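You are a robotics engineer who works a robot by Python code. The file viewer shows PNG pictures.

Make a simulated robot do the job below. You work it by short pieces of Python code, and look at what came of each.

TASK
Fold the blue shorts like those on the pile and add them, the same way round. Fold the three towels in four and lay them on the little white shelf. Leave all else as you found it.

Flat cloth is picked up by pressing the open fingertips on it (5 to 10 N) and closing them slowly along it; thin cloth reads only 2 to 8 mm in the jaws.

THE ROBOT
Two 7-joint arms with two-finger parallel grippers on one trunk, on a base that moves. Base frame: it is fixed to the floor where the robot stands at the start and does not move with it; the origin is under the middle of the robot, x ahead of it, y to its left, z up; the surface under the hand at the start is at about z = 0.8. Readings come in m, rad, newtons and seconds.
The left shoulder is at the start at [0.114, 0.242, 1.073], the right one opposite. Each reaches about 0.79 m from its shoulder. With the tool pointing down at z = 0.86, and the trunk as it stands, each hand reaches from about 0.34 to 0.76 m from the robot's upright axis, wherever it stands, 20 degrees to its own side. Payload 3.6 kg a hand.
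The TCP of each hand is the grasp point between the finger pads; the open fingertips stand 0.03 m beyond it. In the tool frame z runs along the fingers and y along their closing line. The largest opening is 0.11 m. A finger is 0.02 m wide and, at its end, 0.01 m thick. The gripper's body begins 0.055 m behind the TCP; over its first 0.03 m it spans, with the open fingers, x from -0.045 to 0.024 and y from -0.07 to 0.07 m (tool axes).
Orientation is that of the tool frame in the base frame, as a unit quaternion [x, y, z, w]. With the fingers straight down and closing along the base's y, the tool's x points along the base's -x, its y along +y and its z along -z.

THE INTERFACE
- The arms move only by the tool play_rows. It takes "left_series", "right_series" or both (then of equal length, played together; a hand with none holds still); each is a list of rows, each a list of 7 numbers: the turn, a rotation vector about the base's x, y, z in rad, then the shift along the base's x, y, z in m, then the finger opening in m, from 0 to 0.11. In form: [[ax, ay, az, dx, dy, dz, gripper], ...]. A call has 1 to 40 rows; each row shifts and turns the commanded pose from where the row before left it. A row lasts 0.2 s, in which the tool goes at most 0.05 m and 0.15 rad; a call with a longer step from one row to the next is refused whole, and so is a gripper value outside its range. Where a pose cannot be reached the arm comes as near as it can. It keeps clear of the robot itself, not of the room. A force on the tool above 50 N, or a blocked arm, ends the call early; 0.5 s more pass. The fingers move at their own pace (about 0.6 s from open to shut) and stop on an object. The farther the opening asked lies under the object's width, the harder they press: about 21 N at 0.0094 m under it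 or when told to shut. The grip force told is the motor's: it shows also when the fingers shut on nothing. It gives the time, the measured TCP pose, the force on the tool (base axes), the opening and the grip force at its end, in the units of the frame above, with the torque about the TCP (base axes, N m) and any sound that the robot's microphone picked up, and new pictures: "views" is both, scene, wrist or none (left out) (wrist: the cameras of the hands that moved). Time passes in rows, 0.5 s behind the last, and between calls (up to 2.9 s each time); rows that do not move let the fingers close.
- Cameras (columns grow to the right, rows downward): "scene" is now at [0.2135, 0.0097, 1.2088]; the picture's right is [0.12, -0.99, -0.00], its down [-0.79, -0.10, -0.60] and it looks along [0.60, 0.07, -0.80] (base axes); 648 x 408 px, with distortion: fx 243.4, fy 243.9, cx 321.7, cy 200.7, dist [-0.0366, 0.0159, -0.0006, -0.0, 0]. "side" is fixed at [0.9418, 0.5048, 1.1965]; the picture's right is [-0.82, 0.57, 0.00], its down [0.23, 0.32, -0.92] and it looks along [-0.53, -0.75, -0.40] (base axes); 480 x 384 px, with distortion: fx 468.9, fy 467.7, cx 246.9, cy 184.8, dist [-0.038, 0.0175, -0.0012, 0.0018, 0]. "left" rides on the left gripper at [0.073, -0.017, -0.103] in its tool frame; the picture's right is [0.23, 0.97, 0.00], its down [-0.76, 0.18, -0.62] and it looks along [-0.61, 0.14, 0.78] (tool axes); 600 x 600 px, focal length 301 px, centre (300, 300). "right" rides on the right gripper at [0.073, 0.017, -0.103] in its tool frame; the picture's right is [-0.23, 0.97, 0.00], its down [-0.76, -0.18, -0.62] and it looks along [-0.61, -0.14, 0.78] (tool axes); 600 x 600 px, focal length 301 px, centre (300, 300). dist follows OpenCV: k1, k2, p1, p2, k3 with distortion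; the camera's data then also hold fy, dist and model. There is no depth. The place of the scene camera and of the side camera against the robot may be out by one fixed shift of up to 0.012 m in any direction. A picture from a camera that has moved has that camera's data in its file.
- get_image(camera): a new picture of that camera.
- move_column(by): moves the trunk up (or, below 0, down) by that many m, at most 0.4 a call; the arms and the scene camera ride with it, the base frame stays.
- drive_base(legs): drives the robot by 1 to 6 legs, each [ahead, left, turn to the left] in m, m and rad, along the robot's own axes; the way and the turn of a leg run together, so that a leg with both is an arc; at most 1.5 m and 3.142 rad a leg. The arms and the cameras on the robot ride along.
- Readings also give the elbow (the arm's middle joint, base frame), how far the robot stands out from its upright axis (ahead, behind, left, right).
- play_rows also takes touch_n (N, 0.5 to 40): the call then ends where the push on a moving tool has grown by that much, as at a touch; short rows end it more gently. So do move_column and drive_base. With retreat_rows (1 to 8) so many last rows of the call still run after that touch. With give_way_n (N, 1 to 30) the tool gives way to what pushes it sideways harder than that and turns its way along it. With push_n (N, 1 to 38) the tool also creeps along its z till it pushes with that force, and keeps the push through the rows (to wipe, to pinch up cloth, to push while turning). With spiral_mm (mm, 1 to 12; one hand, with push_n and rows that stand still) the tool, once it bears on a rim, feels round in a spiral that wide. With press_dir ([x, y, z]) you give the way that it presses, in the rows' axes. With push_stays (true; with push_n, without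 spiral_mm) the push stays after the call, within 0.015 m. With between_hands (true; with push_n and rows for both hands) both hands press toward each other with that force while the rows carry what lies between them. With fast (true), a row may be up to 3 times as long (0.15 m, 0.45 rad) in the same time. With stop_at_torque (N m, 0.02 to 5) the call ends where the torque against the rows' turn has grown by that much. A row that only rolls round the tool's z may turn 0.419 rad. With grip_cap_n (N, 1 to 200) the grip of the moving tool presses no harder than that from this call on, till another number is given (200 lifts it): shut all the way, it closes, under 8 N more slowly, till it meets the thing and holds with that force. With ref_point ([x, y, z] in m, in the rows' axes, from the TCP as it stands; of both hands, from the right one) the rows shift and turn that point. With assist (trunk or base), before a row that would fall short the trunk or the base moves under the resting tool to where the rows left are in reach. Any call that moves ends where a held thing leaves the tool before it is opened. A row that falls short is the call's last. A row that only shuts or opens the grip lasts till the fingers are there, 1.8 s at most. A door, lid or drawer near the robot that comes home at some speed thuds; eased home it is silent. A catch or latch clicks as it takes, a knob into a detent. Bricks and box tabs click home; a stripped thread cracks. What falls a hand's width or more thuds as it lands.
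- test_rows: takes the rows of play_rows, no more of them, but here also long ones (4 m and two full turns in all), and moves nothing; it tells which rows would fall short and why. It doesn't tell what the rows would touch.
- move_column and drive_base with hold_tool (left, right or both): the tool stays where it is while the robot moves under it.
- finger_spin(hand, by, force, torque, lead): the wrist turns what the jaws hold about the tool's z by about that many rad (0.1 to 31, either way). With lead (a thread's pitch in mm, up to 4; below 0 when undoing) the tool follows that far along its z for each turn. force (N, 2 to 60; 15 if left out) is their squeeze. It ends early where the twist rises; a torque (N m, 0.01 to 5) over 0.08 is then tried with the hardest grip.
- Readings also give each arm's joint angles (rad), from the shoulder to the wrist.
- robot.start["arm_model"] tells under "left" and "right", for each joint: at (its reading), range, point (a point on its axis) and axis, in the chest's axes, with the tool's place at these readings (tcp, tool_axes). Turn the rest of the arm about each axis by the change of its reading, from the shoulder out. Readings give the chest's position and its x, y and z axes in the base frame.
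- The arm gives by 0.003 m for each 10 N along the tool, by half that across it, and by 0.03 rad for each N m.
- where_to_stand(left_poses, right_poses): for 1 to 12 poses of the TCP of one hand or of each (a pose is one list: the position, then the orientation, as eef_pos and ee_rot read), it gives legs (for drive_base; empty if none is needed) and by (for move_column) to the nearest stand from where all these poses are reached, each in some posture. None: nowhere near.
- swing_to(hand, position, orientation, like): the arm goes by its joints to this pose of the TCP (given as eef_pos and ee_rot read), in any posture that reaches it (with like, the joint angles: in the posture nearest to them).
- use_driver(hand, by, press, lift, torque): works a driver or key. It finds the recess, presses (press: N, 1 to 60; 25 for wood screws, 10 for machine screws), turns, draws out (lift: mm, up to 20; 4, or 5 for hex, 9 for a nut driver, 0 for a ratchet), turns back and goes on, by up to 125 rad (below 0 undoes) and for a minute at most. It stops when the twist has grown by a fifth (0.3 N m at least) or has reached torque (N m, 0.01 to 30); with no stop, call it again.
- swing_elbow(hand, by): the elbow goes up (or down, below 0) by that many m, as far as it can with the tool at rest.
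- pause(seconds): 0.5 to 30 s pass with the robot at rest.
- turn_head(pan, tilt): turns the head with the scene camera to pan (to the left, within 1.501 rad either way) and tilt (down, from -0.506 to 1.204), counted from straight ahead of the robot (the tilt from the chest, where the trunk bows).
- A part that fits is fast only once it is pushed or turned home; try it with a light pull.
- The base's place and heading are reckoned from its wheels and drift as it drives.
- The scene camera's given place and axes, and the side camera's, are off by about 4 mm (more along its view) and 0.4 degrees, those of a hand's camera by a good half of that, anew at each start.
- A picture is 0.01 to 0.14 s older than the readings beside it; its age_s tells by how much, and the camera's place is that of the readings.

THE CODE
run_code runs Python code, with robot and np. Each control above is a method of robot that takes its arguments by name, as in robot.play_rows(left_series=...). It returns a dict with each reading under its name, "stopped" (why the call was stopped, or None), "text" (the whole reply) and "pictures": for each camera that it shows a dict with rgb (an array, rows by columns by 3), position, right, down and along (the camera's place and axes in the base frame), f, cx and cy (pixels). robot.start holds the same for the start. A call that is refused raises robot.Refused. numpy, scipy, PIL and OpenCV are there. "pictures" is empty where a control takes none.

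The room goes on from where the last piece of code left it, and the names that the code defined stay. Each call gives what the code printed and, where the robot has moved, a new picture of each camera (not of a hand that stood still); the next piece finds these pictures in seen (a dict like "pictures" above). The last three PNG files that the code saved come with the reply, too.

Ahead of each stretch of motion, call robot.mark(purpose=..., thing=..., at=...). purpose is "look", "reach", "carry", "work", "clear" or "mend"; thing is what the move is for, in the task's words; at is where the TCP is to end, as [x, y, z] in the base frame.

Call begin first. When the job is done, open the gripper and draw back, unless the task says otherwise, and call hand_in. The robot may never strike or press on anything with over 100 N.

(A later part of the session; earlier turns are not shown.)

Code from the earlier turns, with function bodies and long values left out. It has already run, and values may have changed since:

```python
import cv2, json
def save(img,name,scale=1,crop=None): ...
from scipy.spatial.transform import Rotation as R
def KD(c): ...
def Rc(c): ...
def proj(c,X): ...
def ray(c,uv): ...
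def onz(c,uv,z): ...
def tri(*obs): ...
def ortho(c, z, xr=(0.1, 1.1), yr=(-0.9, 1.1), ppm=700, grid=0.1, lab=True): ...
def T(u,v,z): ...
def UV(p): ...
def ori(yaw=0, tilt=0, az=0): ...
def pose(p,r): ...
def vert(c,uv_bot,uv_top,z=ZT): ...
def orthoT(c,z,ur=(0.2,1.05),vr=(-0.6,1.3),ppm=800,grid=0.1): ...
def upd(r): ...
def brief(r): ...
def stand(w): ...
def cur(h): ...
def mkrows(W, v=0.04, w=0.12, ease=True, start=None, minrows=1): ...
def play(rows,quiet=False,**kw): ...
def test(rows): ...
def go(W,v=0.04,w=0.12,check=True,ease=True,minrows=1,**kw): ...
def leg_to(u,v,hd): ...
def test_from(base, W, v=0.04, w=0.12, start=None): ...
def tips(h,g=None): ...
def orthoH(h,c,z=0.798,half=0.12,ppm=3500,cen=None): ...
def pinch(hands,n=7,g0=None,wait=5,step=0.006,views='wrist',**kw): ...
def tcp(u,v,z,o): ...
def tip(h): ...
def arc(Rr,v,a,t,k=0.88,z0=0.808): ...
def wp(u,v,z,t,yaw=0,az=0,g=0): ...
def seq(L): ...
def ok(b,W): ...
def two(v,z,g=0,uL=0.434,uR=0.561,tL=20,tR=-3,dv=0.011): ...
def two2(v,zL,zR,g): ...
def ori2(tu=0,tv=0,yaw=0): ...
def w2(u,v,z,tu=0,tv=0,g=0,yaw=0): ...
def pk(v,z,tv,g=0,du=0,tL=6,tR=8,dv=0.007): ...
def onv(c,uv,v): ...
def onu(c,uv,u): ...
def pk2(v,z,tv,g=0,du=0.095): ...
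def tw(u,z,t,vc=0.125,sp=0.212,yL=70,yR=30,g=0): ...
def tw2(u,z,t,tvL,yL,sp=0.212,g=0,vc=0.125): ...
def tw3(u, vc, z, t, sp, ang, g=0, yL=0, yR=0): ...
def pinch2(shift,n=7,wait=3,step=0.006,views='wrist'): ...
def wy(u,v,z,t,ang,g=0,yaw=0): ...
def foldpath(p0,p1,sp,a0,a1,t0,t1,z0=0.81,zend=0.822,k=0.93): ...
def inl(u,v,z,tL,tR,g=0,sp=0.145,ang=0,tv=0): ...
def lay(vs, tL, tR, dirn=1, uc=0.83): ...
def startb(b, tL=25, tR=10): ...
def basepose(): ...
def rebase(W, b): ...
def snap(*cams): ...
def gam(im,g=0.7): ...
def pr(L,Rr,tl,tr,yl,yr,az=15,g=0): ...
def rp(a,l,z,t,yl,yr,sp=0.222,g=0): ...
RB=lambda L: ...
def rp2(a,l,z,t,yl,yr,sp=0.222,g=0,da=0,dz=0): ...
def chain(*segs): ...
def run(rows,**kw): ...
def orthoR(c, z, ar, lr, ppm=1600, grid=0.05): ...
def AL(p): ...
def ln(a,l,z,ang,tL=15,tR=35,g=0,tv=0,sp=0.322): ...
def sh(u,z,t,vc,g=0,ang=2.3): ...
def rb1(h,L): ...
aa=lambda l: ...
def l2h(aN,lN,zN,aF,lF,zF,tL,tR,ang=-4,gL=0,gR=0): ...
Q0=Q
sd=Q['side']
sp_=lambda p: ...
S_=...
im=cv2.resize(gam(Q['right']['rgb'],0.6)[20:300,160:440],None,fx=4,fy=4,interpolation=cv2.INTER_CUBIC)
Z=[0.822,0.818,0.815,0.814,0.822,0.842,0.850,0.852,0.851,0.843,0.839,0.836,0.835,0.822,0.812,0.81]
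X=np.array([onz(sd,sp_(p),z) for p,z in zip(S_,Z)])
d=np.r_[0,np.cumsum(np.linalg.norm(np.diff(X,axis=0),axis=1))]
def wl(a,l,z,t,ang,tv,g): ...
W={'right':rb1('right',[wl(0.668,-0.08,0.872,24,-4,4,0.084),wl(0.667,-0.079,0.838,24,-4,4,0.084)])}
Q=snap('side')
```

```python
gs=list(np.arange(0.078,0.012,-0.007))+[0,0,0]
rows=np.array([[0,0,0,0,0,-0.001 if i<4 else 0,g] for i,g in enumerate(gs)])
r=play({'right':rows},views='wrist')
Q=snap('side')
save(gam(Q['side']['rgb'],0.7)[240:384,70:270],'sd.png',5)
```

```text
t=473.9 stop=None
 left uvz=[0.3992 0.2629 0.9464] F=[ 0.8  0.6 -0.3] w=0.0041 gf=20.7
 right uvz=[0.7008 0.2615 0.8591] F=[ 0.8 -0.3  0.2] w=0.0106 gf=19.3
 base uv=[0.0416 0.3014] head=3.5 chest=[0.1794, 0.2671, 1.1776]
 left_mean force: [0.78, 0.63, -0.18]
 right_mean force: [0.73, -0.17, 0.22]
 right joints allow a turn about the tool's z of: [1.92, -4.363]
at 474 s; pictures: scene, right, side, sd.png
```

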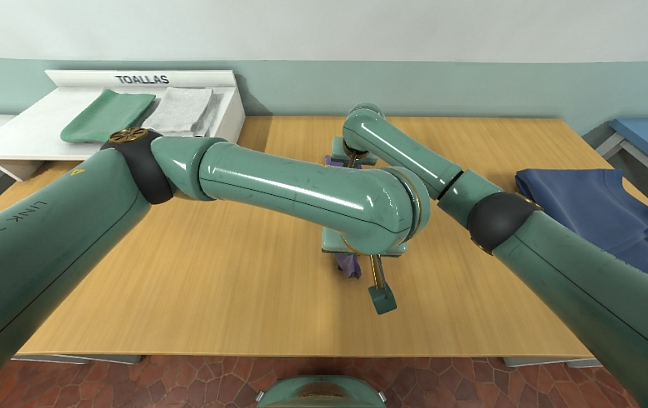

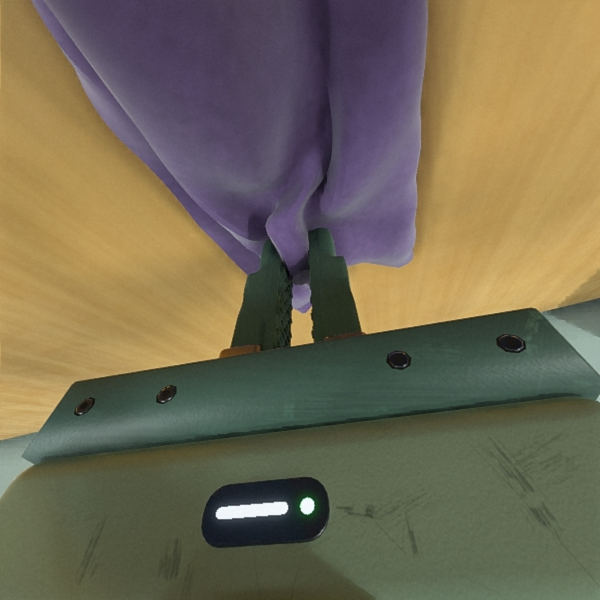

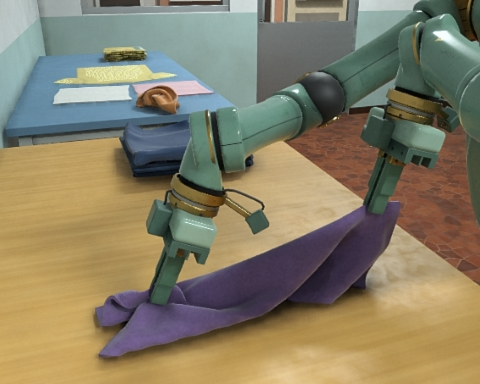

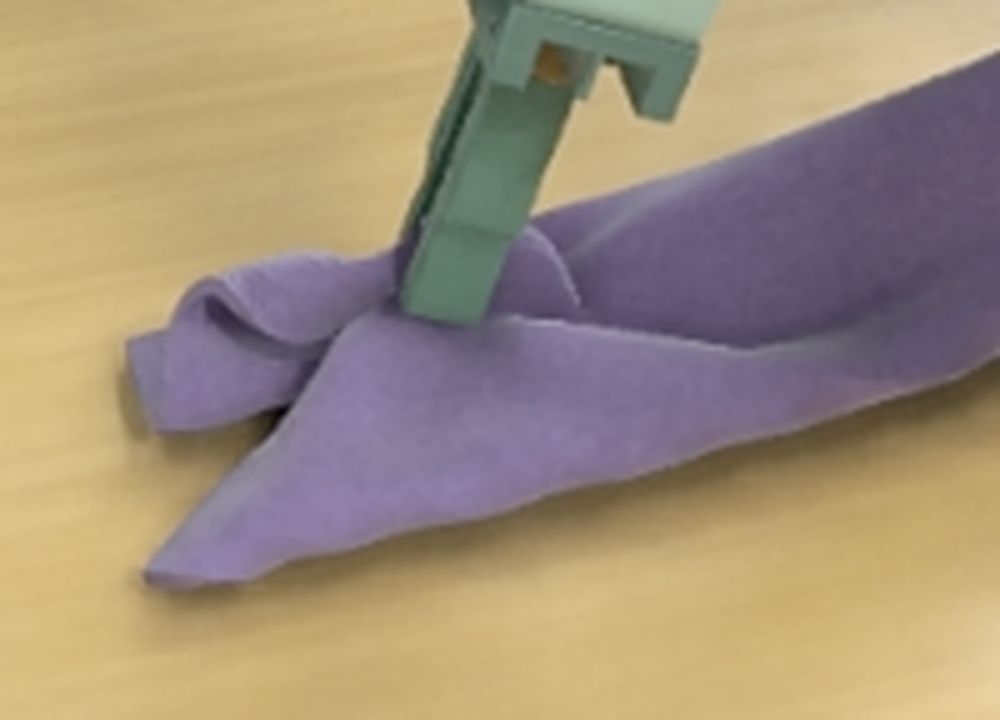

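```python
W=RB([l2h(0.362,-0.062,0.935,0.675,-0.082,0.87,15,27),l2h(0.36,-0.075,0.96,0.695,-0.10,0.945,13,31,-5),l2h(0.355,-0.10,0.98,0.695,-0.135,0.982,12,34,-6)])
robot.mark(purpose='work',thing='purple towel: first fold',at=list(map(float,W['left'][-1][0])))
r=go(W,v=0.02,w=0.1,views='both')
Q=snap('side','right','left')
save(gam(Q['side']['rgb'],0.7)[130:330,60:420],'sd.png',3.5)
```

```text
t=476.4 stop=None
 left uvz=[0.3963 0.2231 1.0072] F=[ 2.4  0.2 -0.7] w=0.0041 gf=20.7
 right uvz=[0.7274 0.2097 1.005 ] F=[-0.6  0.2 -0.4] w=0.0102 gf=18.7
 base uv=[0.0416 0.3014] head=3.5 chest=[0.1794, 0.2674, 1.178]
 left joints allow a turn about the tool's z of: [5.934, -0.524]
 right joints allow a turn about the tool's z of: [1.92, -4.538]
at 478 s; pictures: scene, right, left, side, sd.png
```

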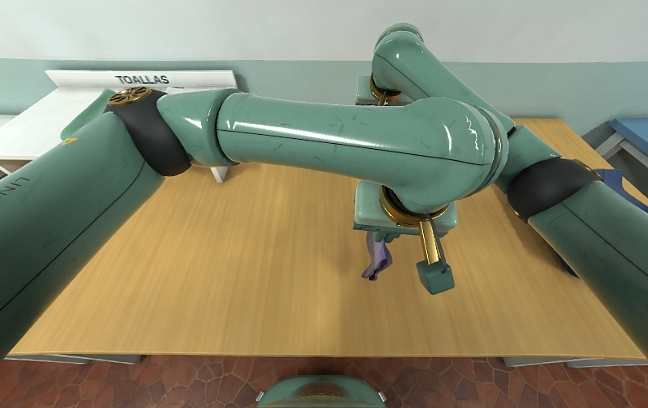

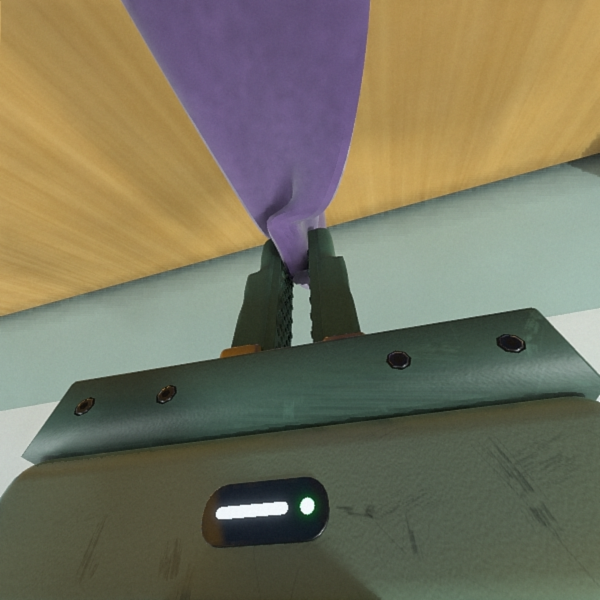

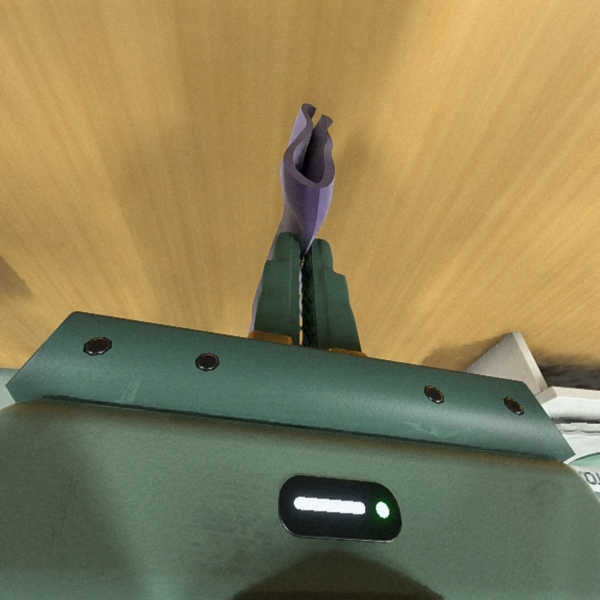

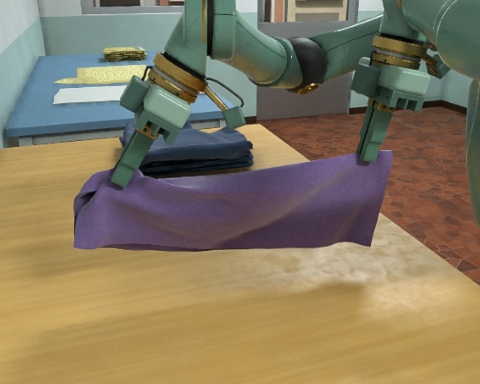

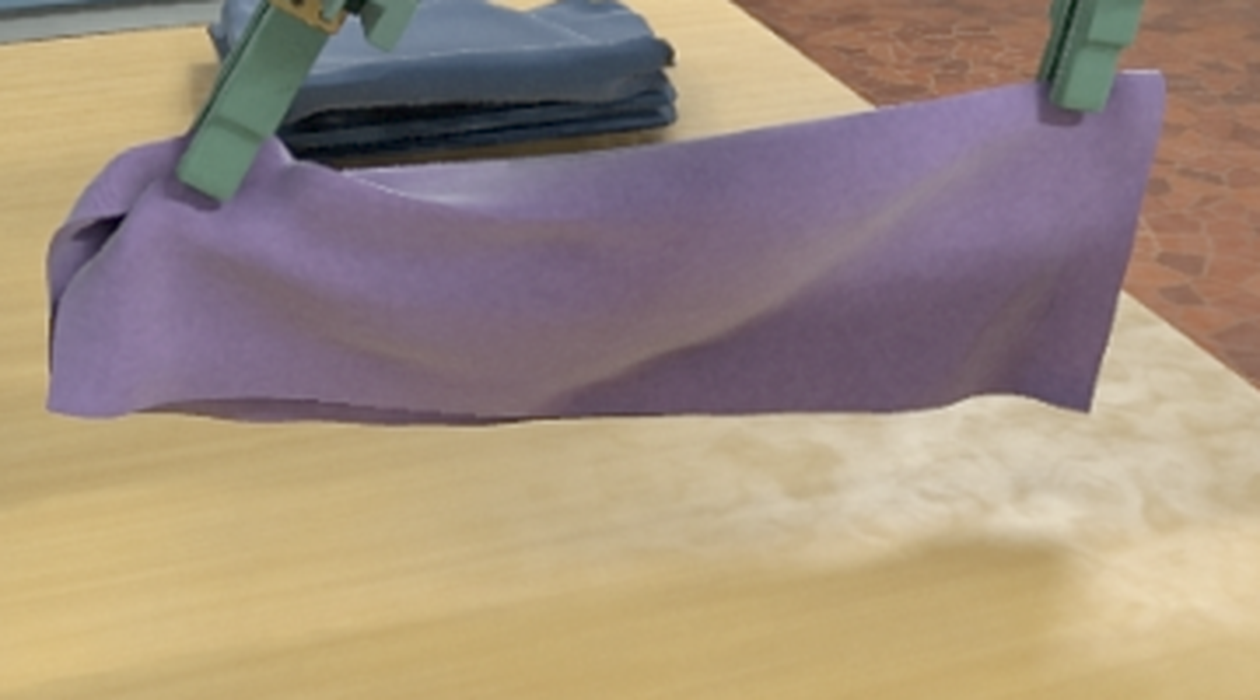

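```python
def l3(aN,lN,zN,aF,lF,zF,tL,tR,tv,g=0,ang=-6): return {'left':wl(aN,lN,zN,tL,ang,tv,g),'right':wl(aF,lF,zF,tR,ang,tv,g)}
W=RB([l3(0.356,-0.112,0.962,0.69,-0.15,0.945,12,35,0),l3(0.357,-0.105,0.942,0.69,-0.146,0.91,12,36,0),l3(0.36,-0.066,0.92,0.692,-0.11,0.885,12,37,-4),l3(0.365,0.0,0.862,0.697,-0.055,0.85,12,39,-10),l3(0.369,0.04,0.825,0.70,-0.015,0.828,12,41,-18)])
Wa=RB([l3(0.369,0.043,0.825,0.70,-0.01,0.829,12,41,-18,0.034)])
Wb=RB([l3(0.367,0.055,0.84,0.698,0.012,0.838,12,42,-15,0.038),l3(0.36,0.05,0.885,0.68,-0.01,0.885,10,41,-7,0.04)])
t=test(mkrows({h:W[h]+Wa[h]+Wb[h] for h in W},0.03,0.1)); print(t[:300])
robot.mark(purpose='work',thing='purple towel: first fold',at=list(map(float,W['left'][-1][0])))
r=go(W,v=0.02,w=0.1,views='both')
Q=snap('side')
save(gam(Q['side']['rgb'],0.7)[200:384,60:460],'sd.png',3)
```

```text
every row is in reach
t=481.4 stop=None
 left uvz=[0.4018 0.3731 0.8519] F=[ 1.9 -0.4 -0.4] w=0.0041 gf=20.5
 right uvz=[0.7232 0.336  0.8481] F=[-1.  -0.6  2.3] w=0.0101 gf=18.5
 base uv=[0.0417 0.3013] head=3.5 chest=[0.179, 0.2673, 1.1781]
 left joints allow a turn about the tool's z of: [5.061, -1.396]
 right joints allow a turn about the tool's z of: [1.745, -4.363]
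at 481 s; pictures: scene, right, left, side, sd.png
```

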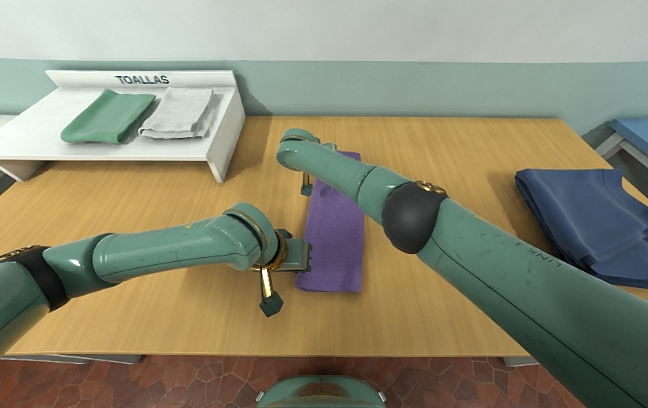

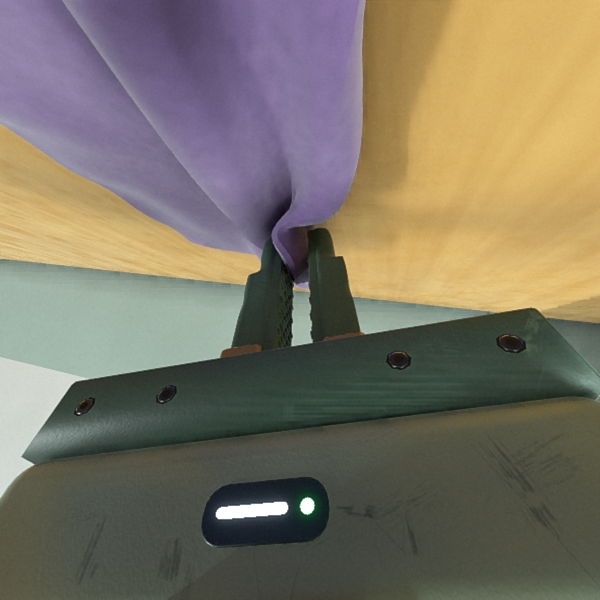

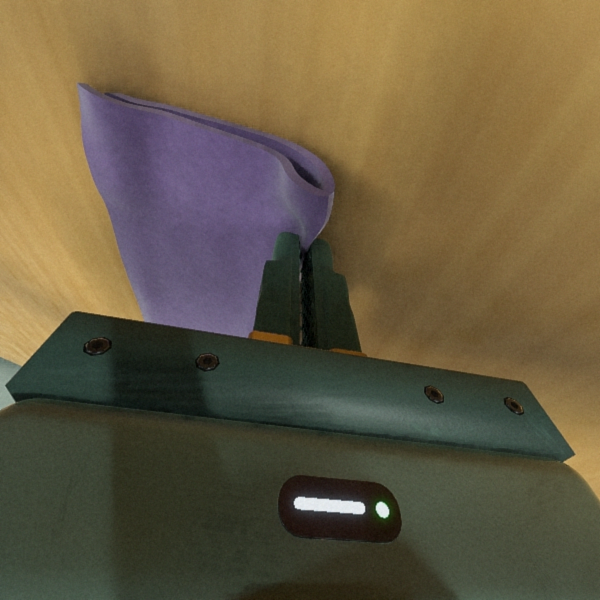

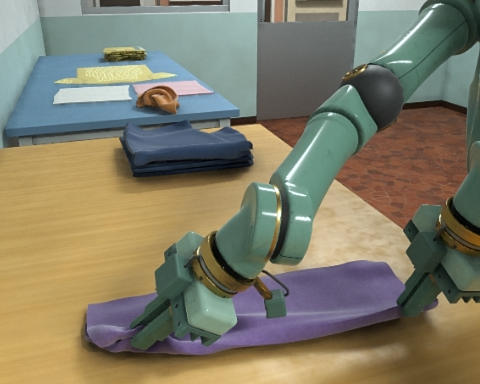

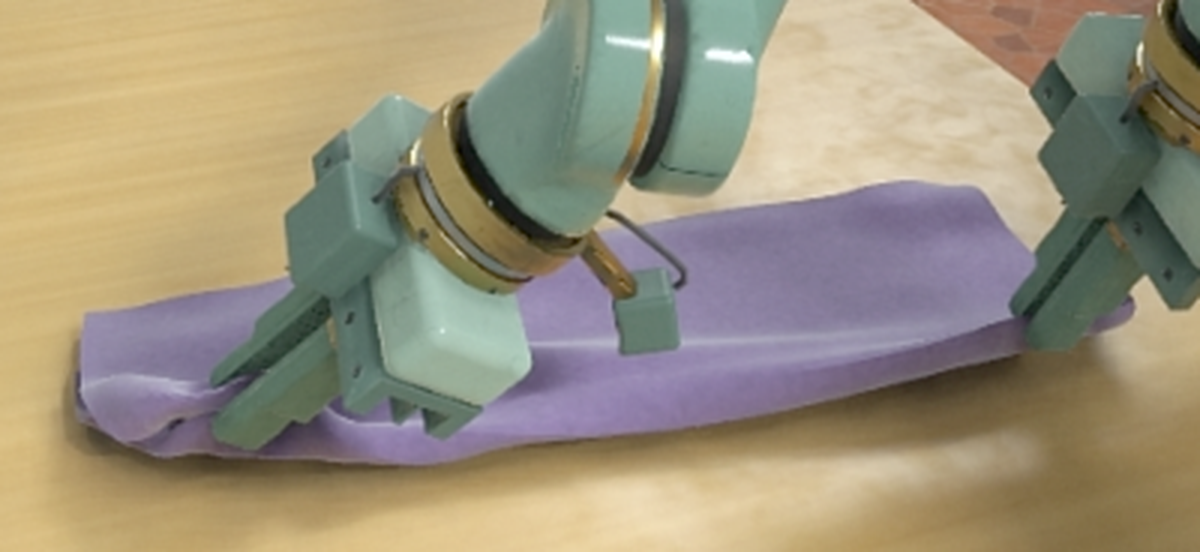

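```python
e=RB([l3(0.367,0.055,0.84,0.698,0.012,0.838,12,42,-15,0.038),{'left':wp(0.375,0.07,0.885,8,-25,-30,0.04),'right':wl(0.68,-0.01,0.885,41,-6,-7,0.04)},{'left':wp(0.43,0.08,0.92,3,-65,0,0.05),'right':wp(0.62,-0.15,0.93,32,-5,0,0.04)},{'left':wp(0.47,0.07,0.92,0,-96,0,0.05),'right':wp(0.60,-0.23,0.94,28,0,0,0.04)}])
robot.mark(purpose='clear',thing='purple towel',at=list(map(float,e['left'][-1][0])))
r=run(chain((Wa,dict(minrows=3)),(e,dict(v=0.035,w=0.14))),views='both')
Q=snap('scene','left','side','right')
save(gam(np.hstack([orthoR(Q['scene'],0.81,(0.28,0.82),(-0.2,0.15),1700),orthoR(Q['left'],0.81,(0.28,0.82),(-0.2,0.15),1700)])),'o.png')
save(gam(Q['side']['rgb'],0.7)[240:384,60:460],'sd.png',3)
```

```text
t=485.2 stop=None
 left uvz=[0.5063 0.3991 0.9479] F=[ 0.1  0.5 -0.1] w=0.0490 gf=0.1
 right uvz=[0.6416 0.1072 0.9645] F=[ 1.1 -0.3  0.2] w=0.0381 gf=0.1
 base uv=[0.0416 0.3014] head=3.5 chest=[0.1794, 0.2673, 1.1778]
 left joints allow a turn about the tool's z of: [3.665, -3.491]
 right joints allow a turn about the tool's z of: [1.571, -4.363]
at 485 s; pictures: scene, right, left, side, o.png, sd.png
```

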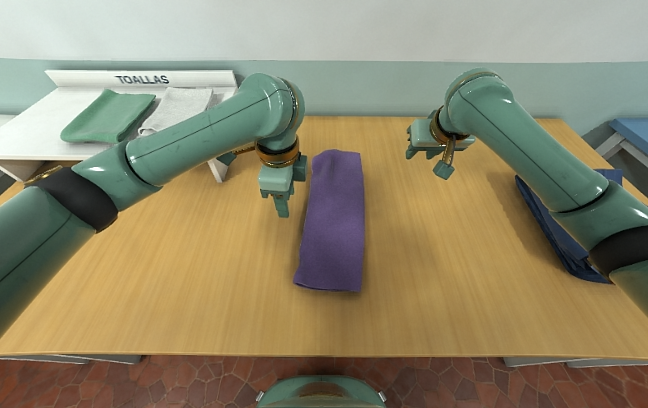

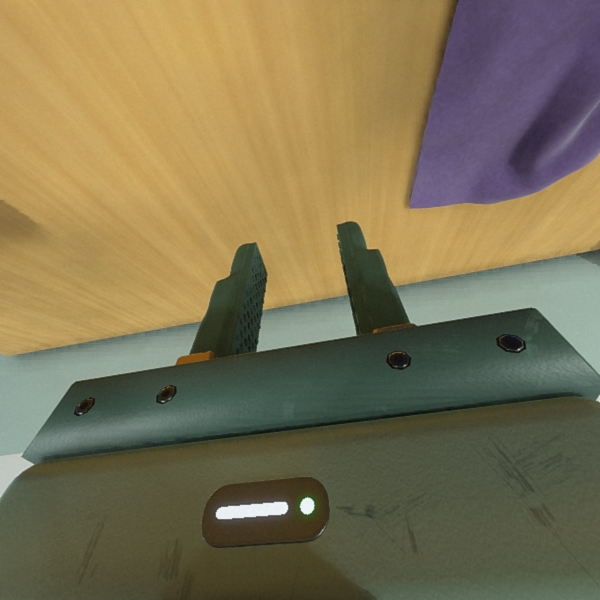

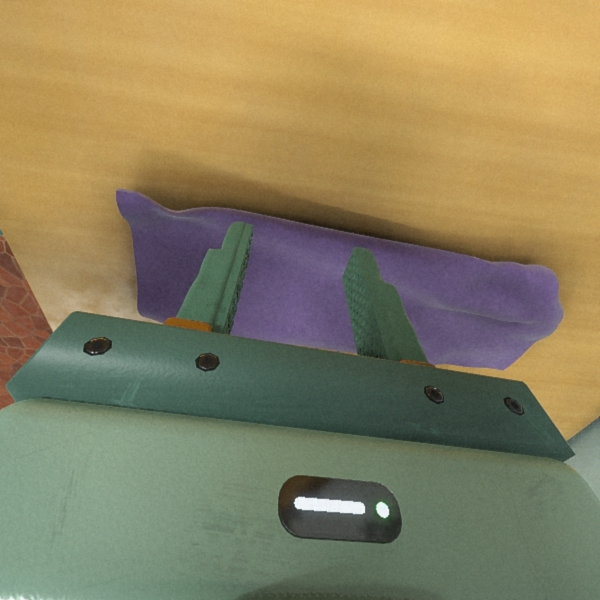

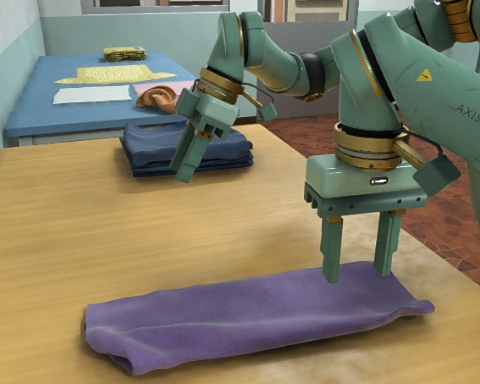

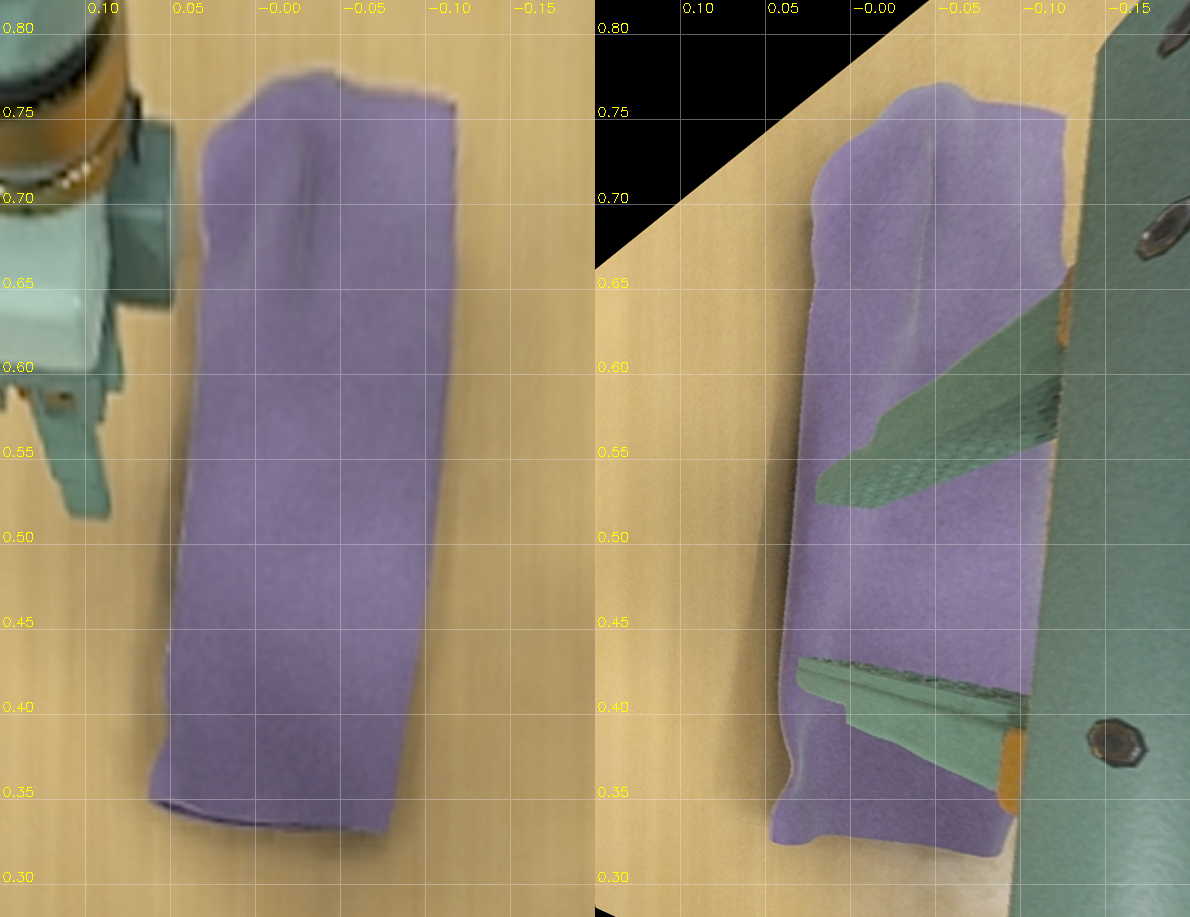

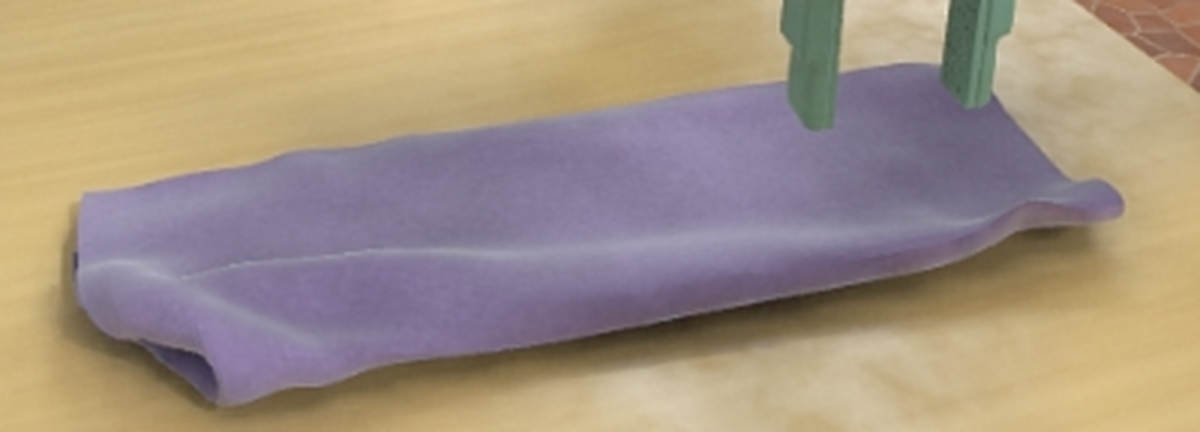

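```python
sd=Q['side']
save(gam(sd['rgb'],0.55)[290:384,70:170],'sd.png',10)
for nm,p,z in [('top corner',(87.3,304),0.809),('bottom corner',(84.5,324),0.805),('nose',(134,375),0.803)]:
    print(nm,AL(onz(sd,(p[0]+5.7,p[1]+6.2),z)))
save(gam(orthoR(Q['right'],0.81,(0.55,0.82),(-0.2,0.1),3400,0.02),0.55),'w.png')
save(gam(Q['scene']['rgb'],0.55)[140:300,280:380],'s.png',6)
```

```text
top corner [ 0.7483 -0.1284  0.809 ]
bottom corner [ 0.7555 -0.095   0.805 ]
nose [0.7138 0.0071 0.803 ]
at 485 s; pictures: sd.png, w.png, s.png
```

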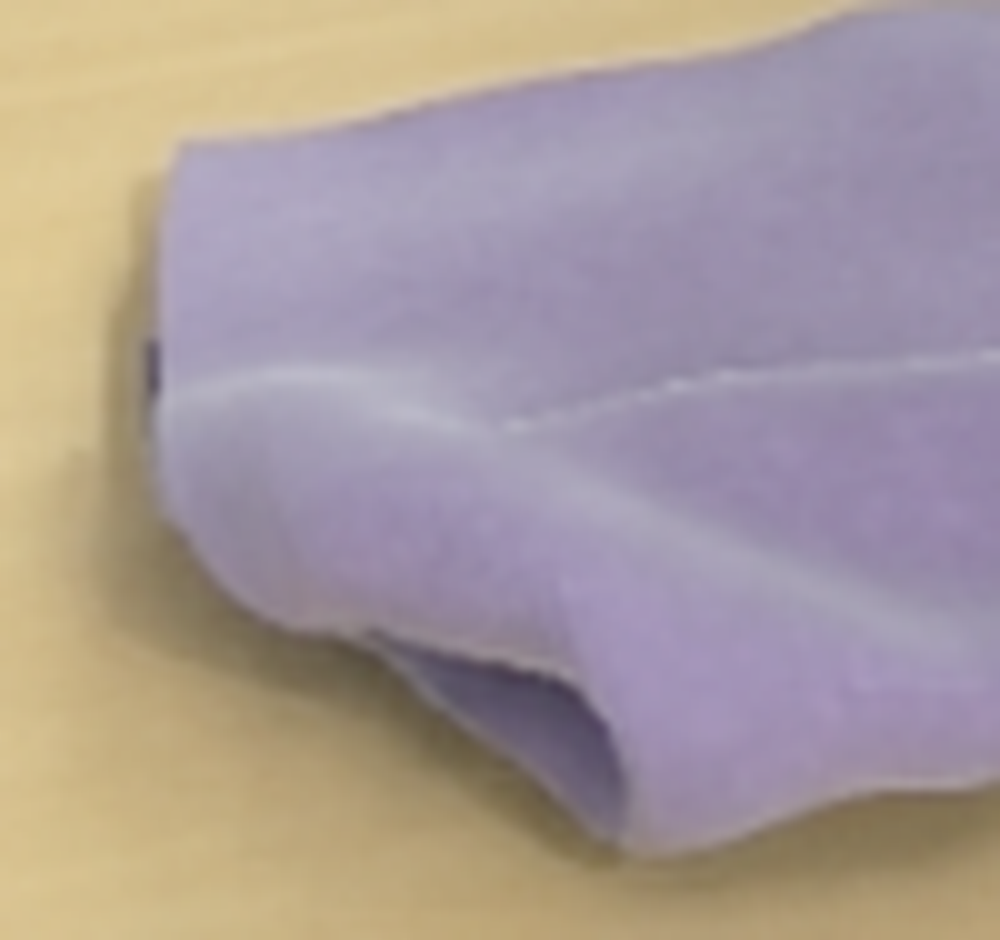

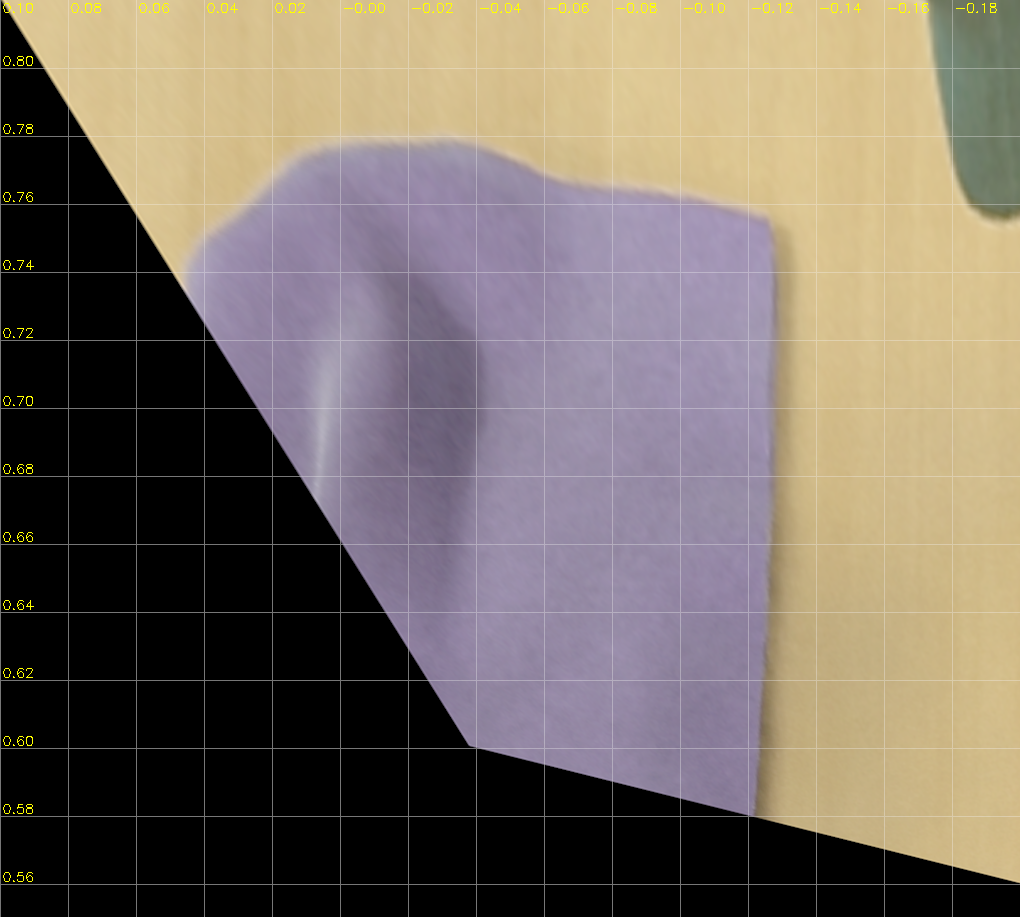

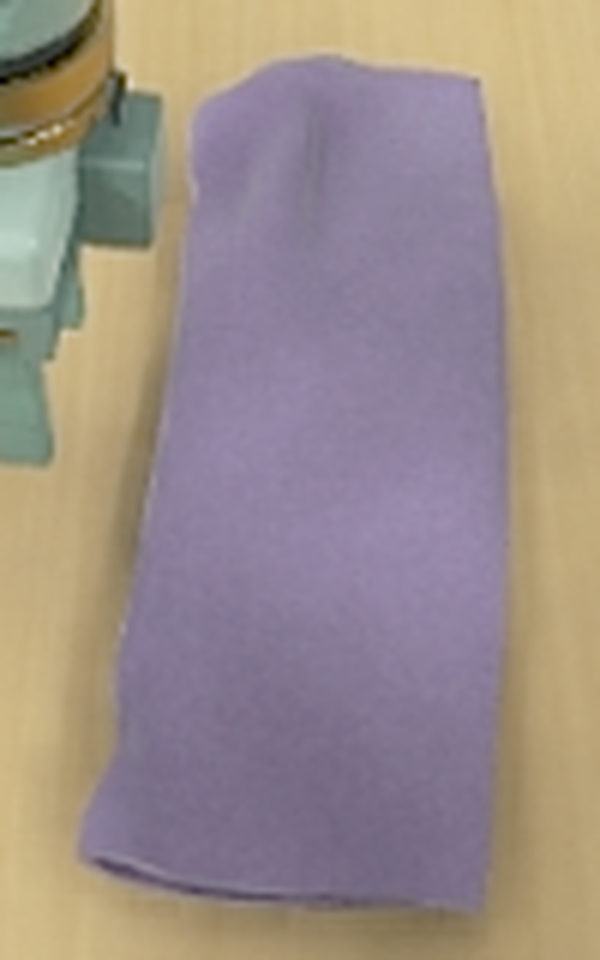

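```python
cT=onz(Q['right'],(411,208),0.808); print(AL(cT))
ctu=UV(cT); print(ctu)
B=(0.148,0.368,3.5)
robot.mark(purpose='mend',thing='purple towel: even the first fold',at=list(map(float,cT+[0,0,0.05])))
r=robot.drive_base(legs=[leg_to(*B)]); upd(r); brief(r)
c=AL(cT); print(c)
W={'right':rb1('right',[wy(c[0]-0.035,c[1]-0.02,0.89,12,45,0.034),wp(c[0]-0.032,c[1]+0.008,0.842,0,87,0,0.034)]),
   'left':rb1('left',[wp(0.45,0.09,0.93,0,-96,0,0.05),wp(0.42,0.10,0.94,0,-96,0,0.056)])}
print(test(mkrows(W,0.03,0.14))[:200])
r=go(W,v=0.03,w=0.14,views='both'); P=r['pictures']
save(gam(orthoH('right',P['right'],0.807,0.09,4400),0.6),'w.png')
print(tip('right'))
```

```text
[ 0.7587 -0.1237  0.808 ]
[0.8064 0.2236 0.808 ]
t=487.4 stop=None
 left uvz=[0.6125 0.4652 0.9479] F=[ 0.6  1.  -0.4] w=0.0490 gf=0.1
 right uvz=[0.7487 0.1738 0.9649] F=[ 0.7 -0.2 -0.1] w=0.0381 gf=0.1
 base uv=[0.1459 0.3693] head=3.5 chest=[0.2994, 0.3009, 1.1778]
[ 0.6506 -0.1852  0.808 ]
every row is in reach
t=490.5 stop=None
 left uvz=[0.5598 0.4949 0.9678] F=[ 0.3  0.5 -0.6] w=0.0550 gf=0.1
 right uvz=[0.7745 0.2298 0.8699] F=[ 0.5 -0.8  0.4] w=0.0351 gf=0.0
 base uv=[0.1459 0.3693] head=3.5 chest=[0.3, 0.301, 1.1778]
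 left joints allow a turn about the tool's z of: [3.84, -3.316]
 right joints allow a turn about the tool's z of: [3.316, -2.618]
[0.7744 0.2298 0.8419]
at 490 s; pictures: scene, right, left, side, w.png
```

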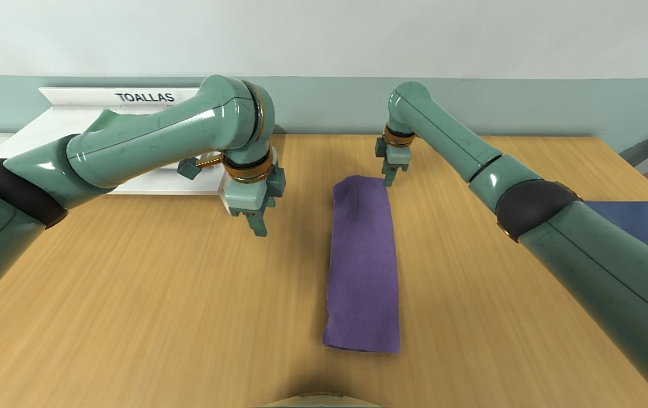

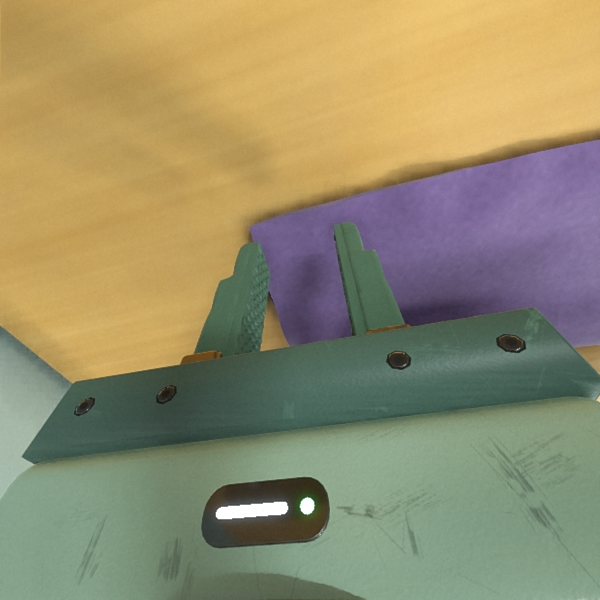

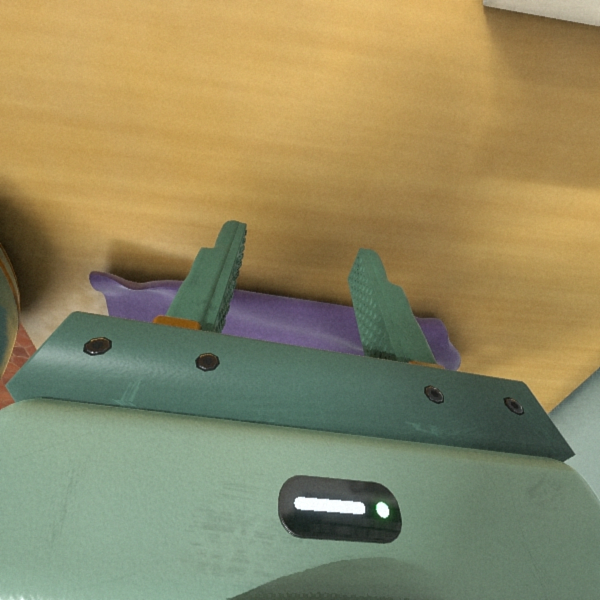

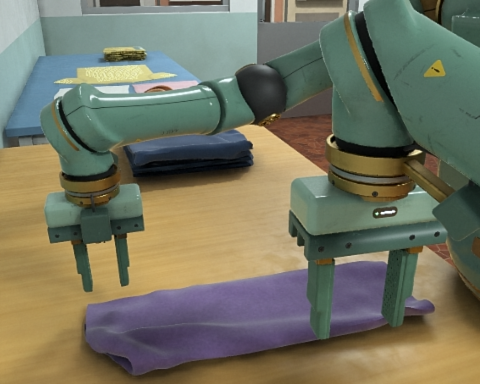

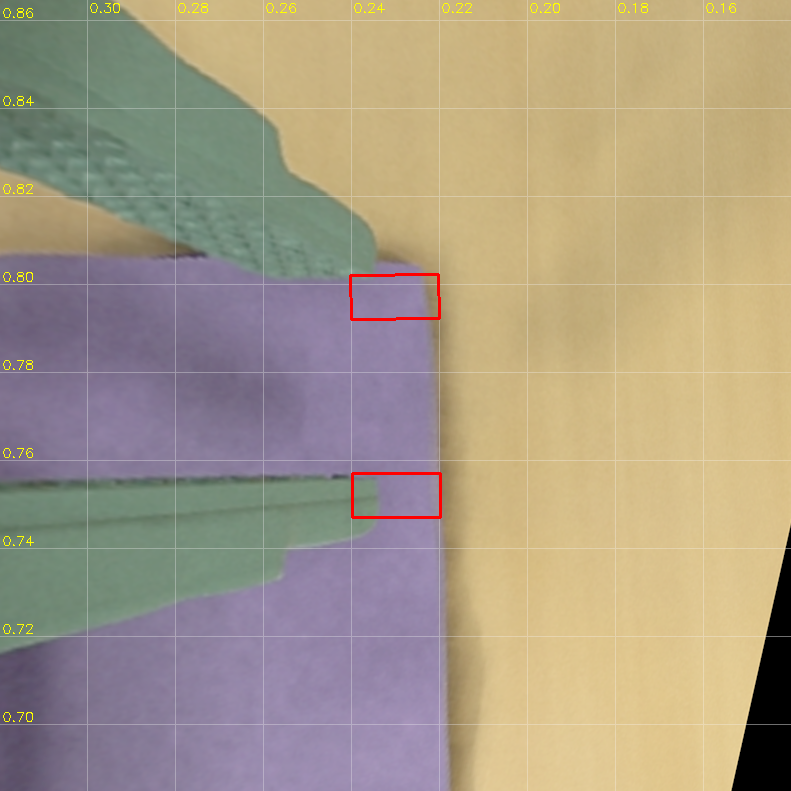

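```python
W={'right':[wp(0.773,0.2325,0.811,0,90.5,0,0.035)]}
go(W,v=0.015,quiet=True)
r=pinch2({'right':(-0.012,0)},n=6,wait=3)
print(tip('right'))
```

```text
t=494.1 stop=None
 left uvz=[0.5595 0.4951 0.9677] F=[ 0.3  0.4 -0.4] w=0.0550 gf=0.1
 right uvz=[0.7614 0.233  0.8374] F=[ 2.6 -0.9  5.8] w=0.0046 gf=15.1
 base uv=[0.1459 0.3693] head=3.5 chest=[0.2998, 0.3015, 1.1779]
 right joints allow a turn about the tool's z of: [3.316, -2.618]
[0.7615 0.2329 0.8094]
at 494 s; pictures: scene, right, side
```

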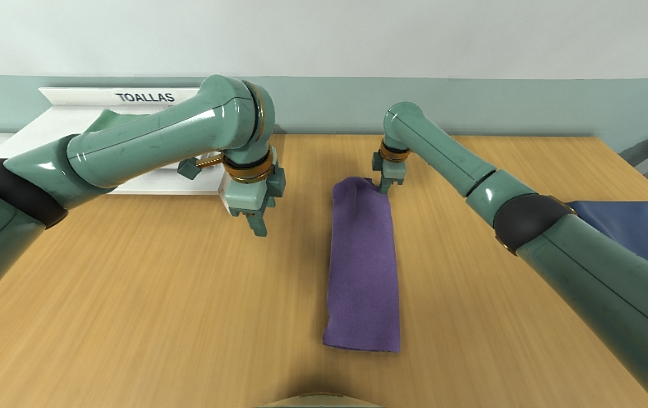

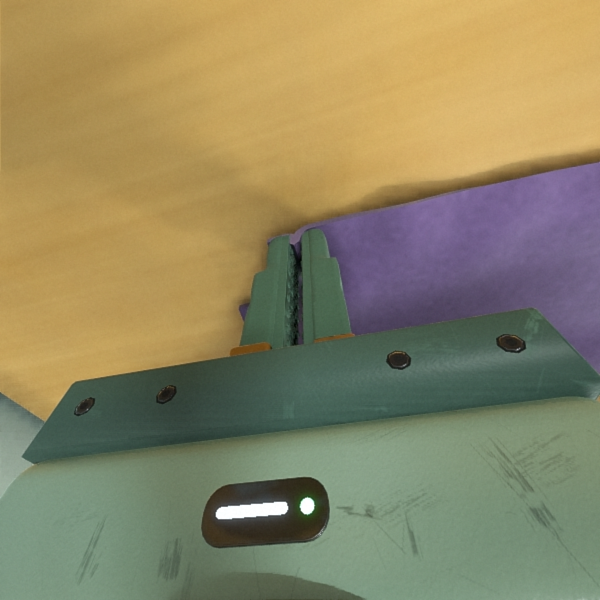

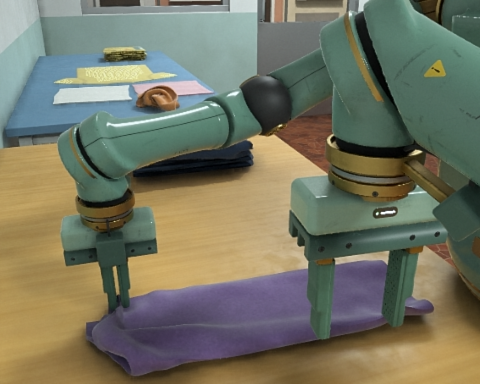

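```python
W={'right':[wp(0.758,0.24,0.84,0,90.5,0,0),wp(0.743,0.29,0.905,0,91,0,0),wp(0.718,0.365,0.928,0,95,0,0)]}
robot.mark(purpose='mend',thing='purple towel: even the first fold',at=list(map(float,W['right'][-1][0])))
r=go(W,v=0.02,views='both')
Q=snap('scene','side','right')
save(gam(orthoT(Q['scene'],0.806,(0.33,0.88),(0.15,0.5),1800,0.05)),'o.png')
save(gam(Q['side']['rgb'],0.7)[200:384,60:460],'sd.png',3)
```

```text
t=496.7 stop=None
 left uvz=[0.5598 0.495  0.9677] F=[ 0.5  0.6 -0.6] w=0.0550 gf=0.0
 right uvz=[0.7177 0.365  0.9536] F=[ 0.8 -0.5 -0.2] w=0.0045 gf=14.8
 base uv=[0.1459 0.3693] head=3.5 chest=[0.3001, 0.3013, 1.1778]
 right joints allow a turn about the tool's z of: [2.967, -3.316]
at 497 s; pictures: scene, right, side, o.png, sd.png
```

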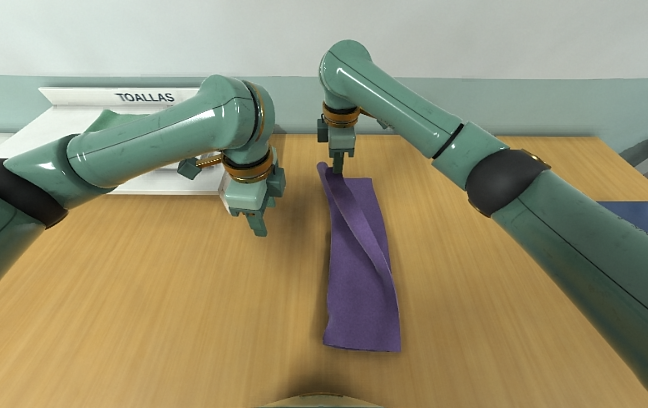

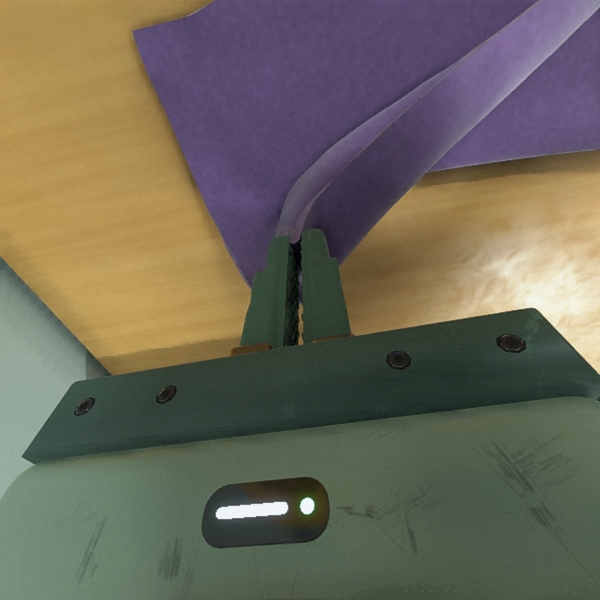

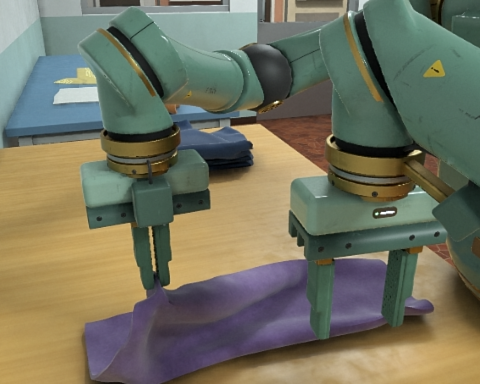

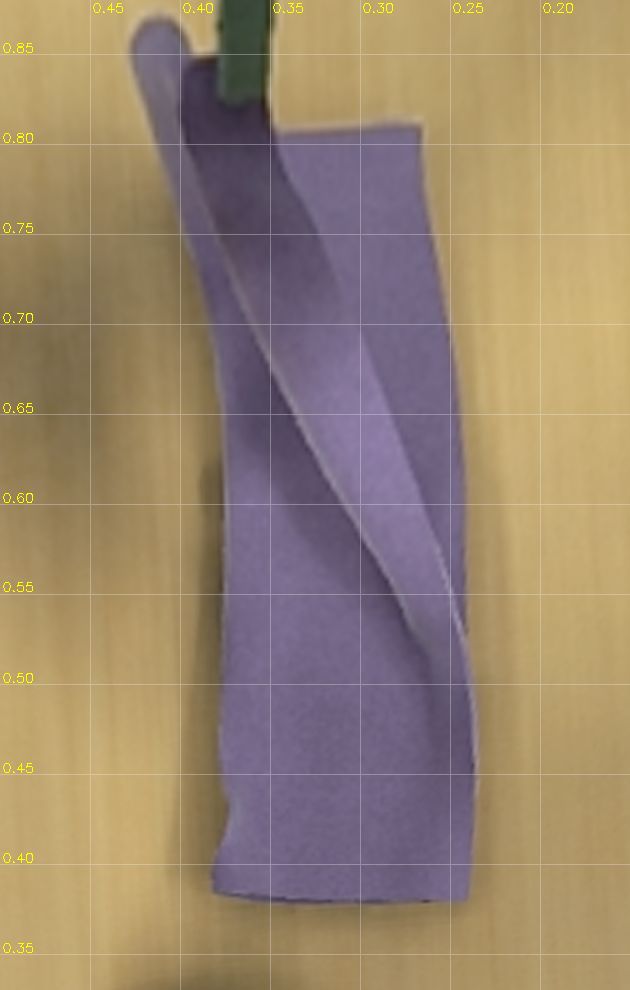

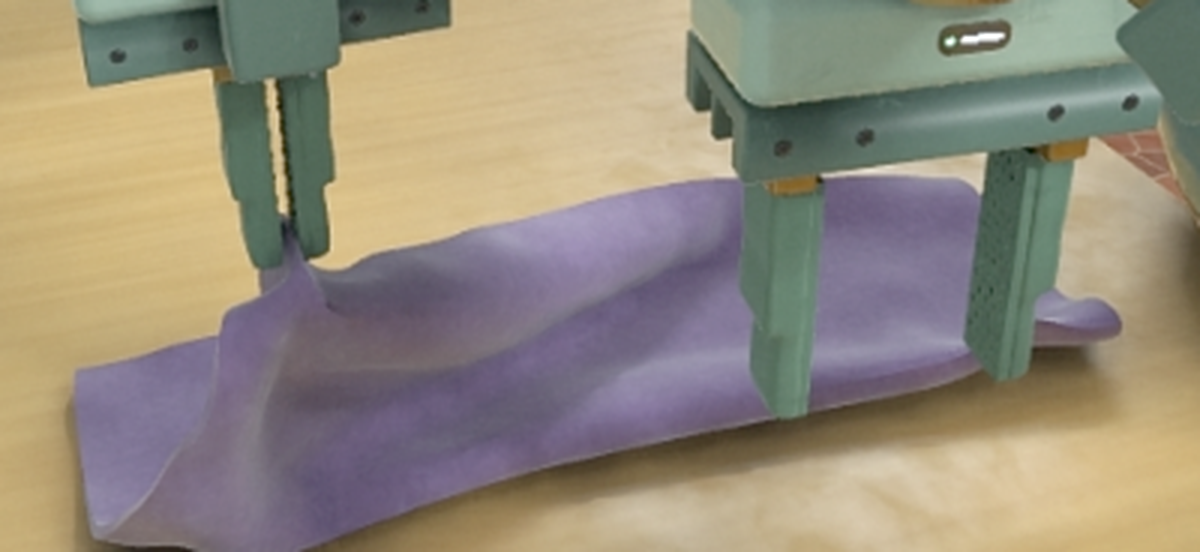

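```python
cb=UV(onz(Q['right'],(133,31),0.805)); e2=UV(onz(Q['right'],(190,14),0.805)); print(cb,e2)
vt=cb[1]+0.0105-0.005; ut=cb[0]-0.044
W={'right':[wp(0.735,0.345,0.90,0,95,0,0),wp(ut-0.006,vt+0.04,0.86,0,96,0,0),wp(ut,vt,0.833,0,97,0,0)]}
r=go(W,v=0.018,views='both')
Q=snap('scene','side','right')
save(gam(orthoT(Q['scene'],0.806,(0.33,0.88),(0.15,0.5),1800,0.05)),'o.png')
save(gam(Q['side']['rgb'],0.7)[200:384,60:460],'sd.png',3)
```

```text
[0.8071 0.2609 0.805 ] [0.7692 0.2586 0.805 ]
t=499.8 stop=None
 left uvz=[0.5598 0.495  0.9677] F=[ 0.2  0.5 -0.5] w=0.0550 gf=0.2
 right uvz=[0.7631 0.2665 0.8605] F=[ 0.5 -0.4  0.2] w=0.0045 gf=15.1
 base uv=[0.1459 0.3693] head=3.5 chest=[0.3001, 0.3012, 1.1778]
 right joints allow a turn about the tool's z of: [3.316, -2.618]
at 500 s; pictures: scene, right, side, o.png, sd.png
```

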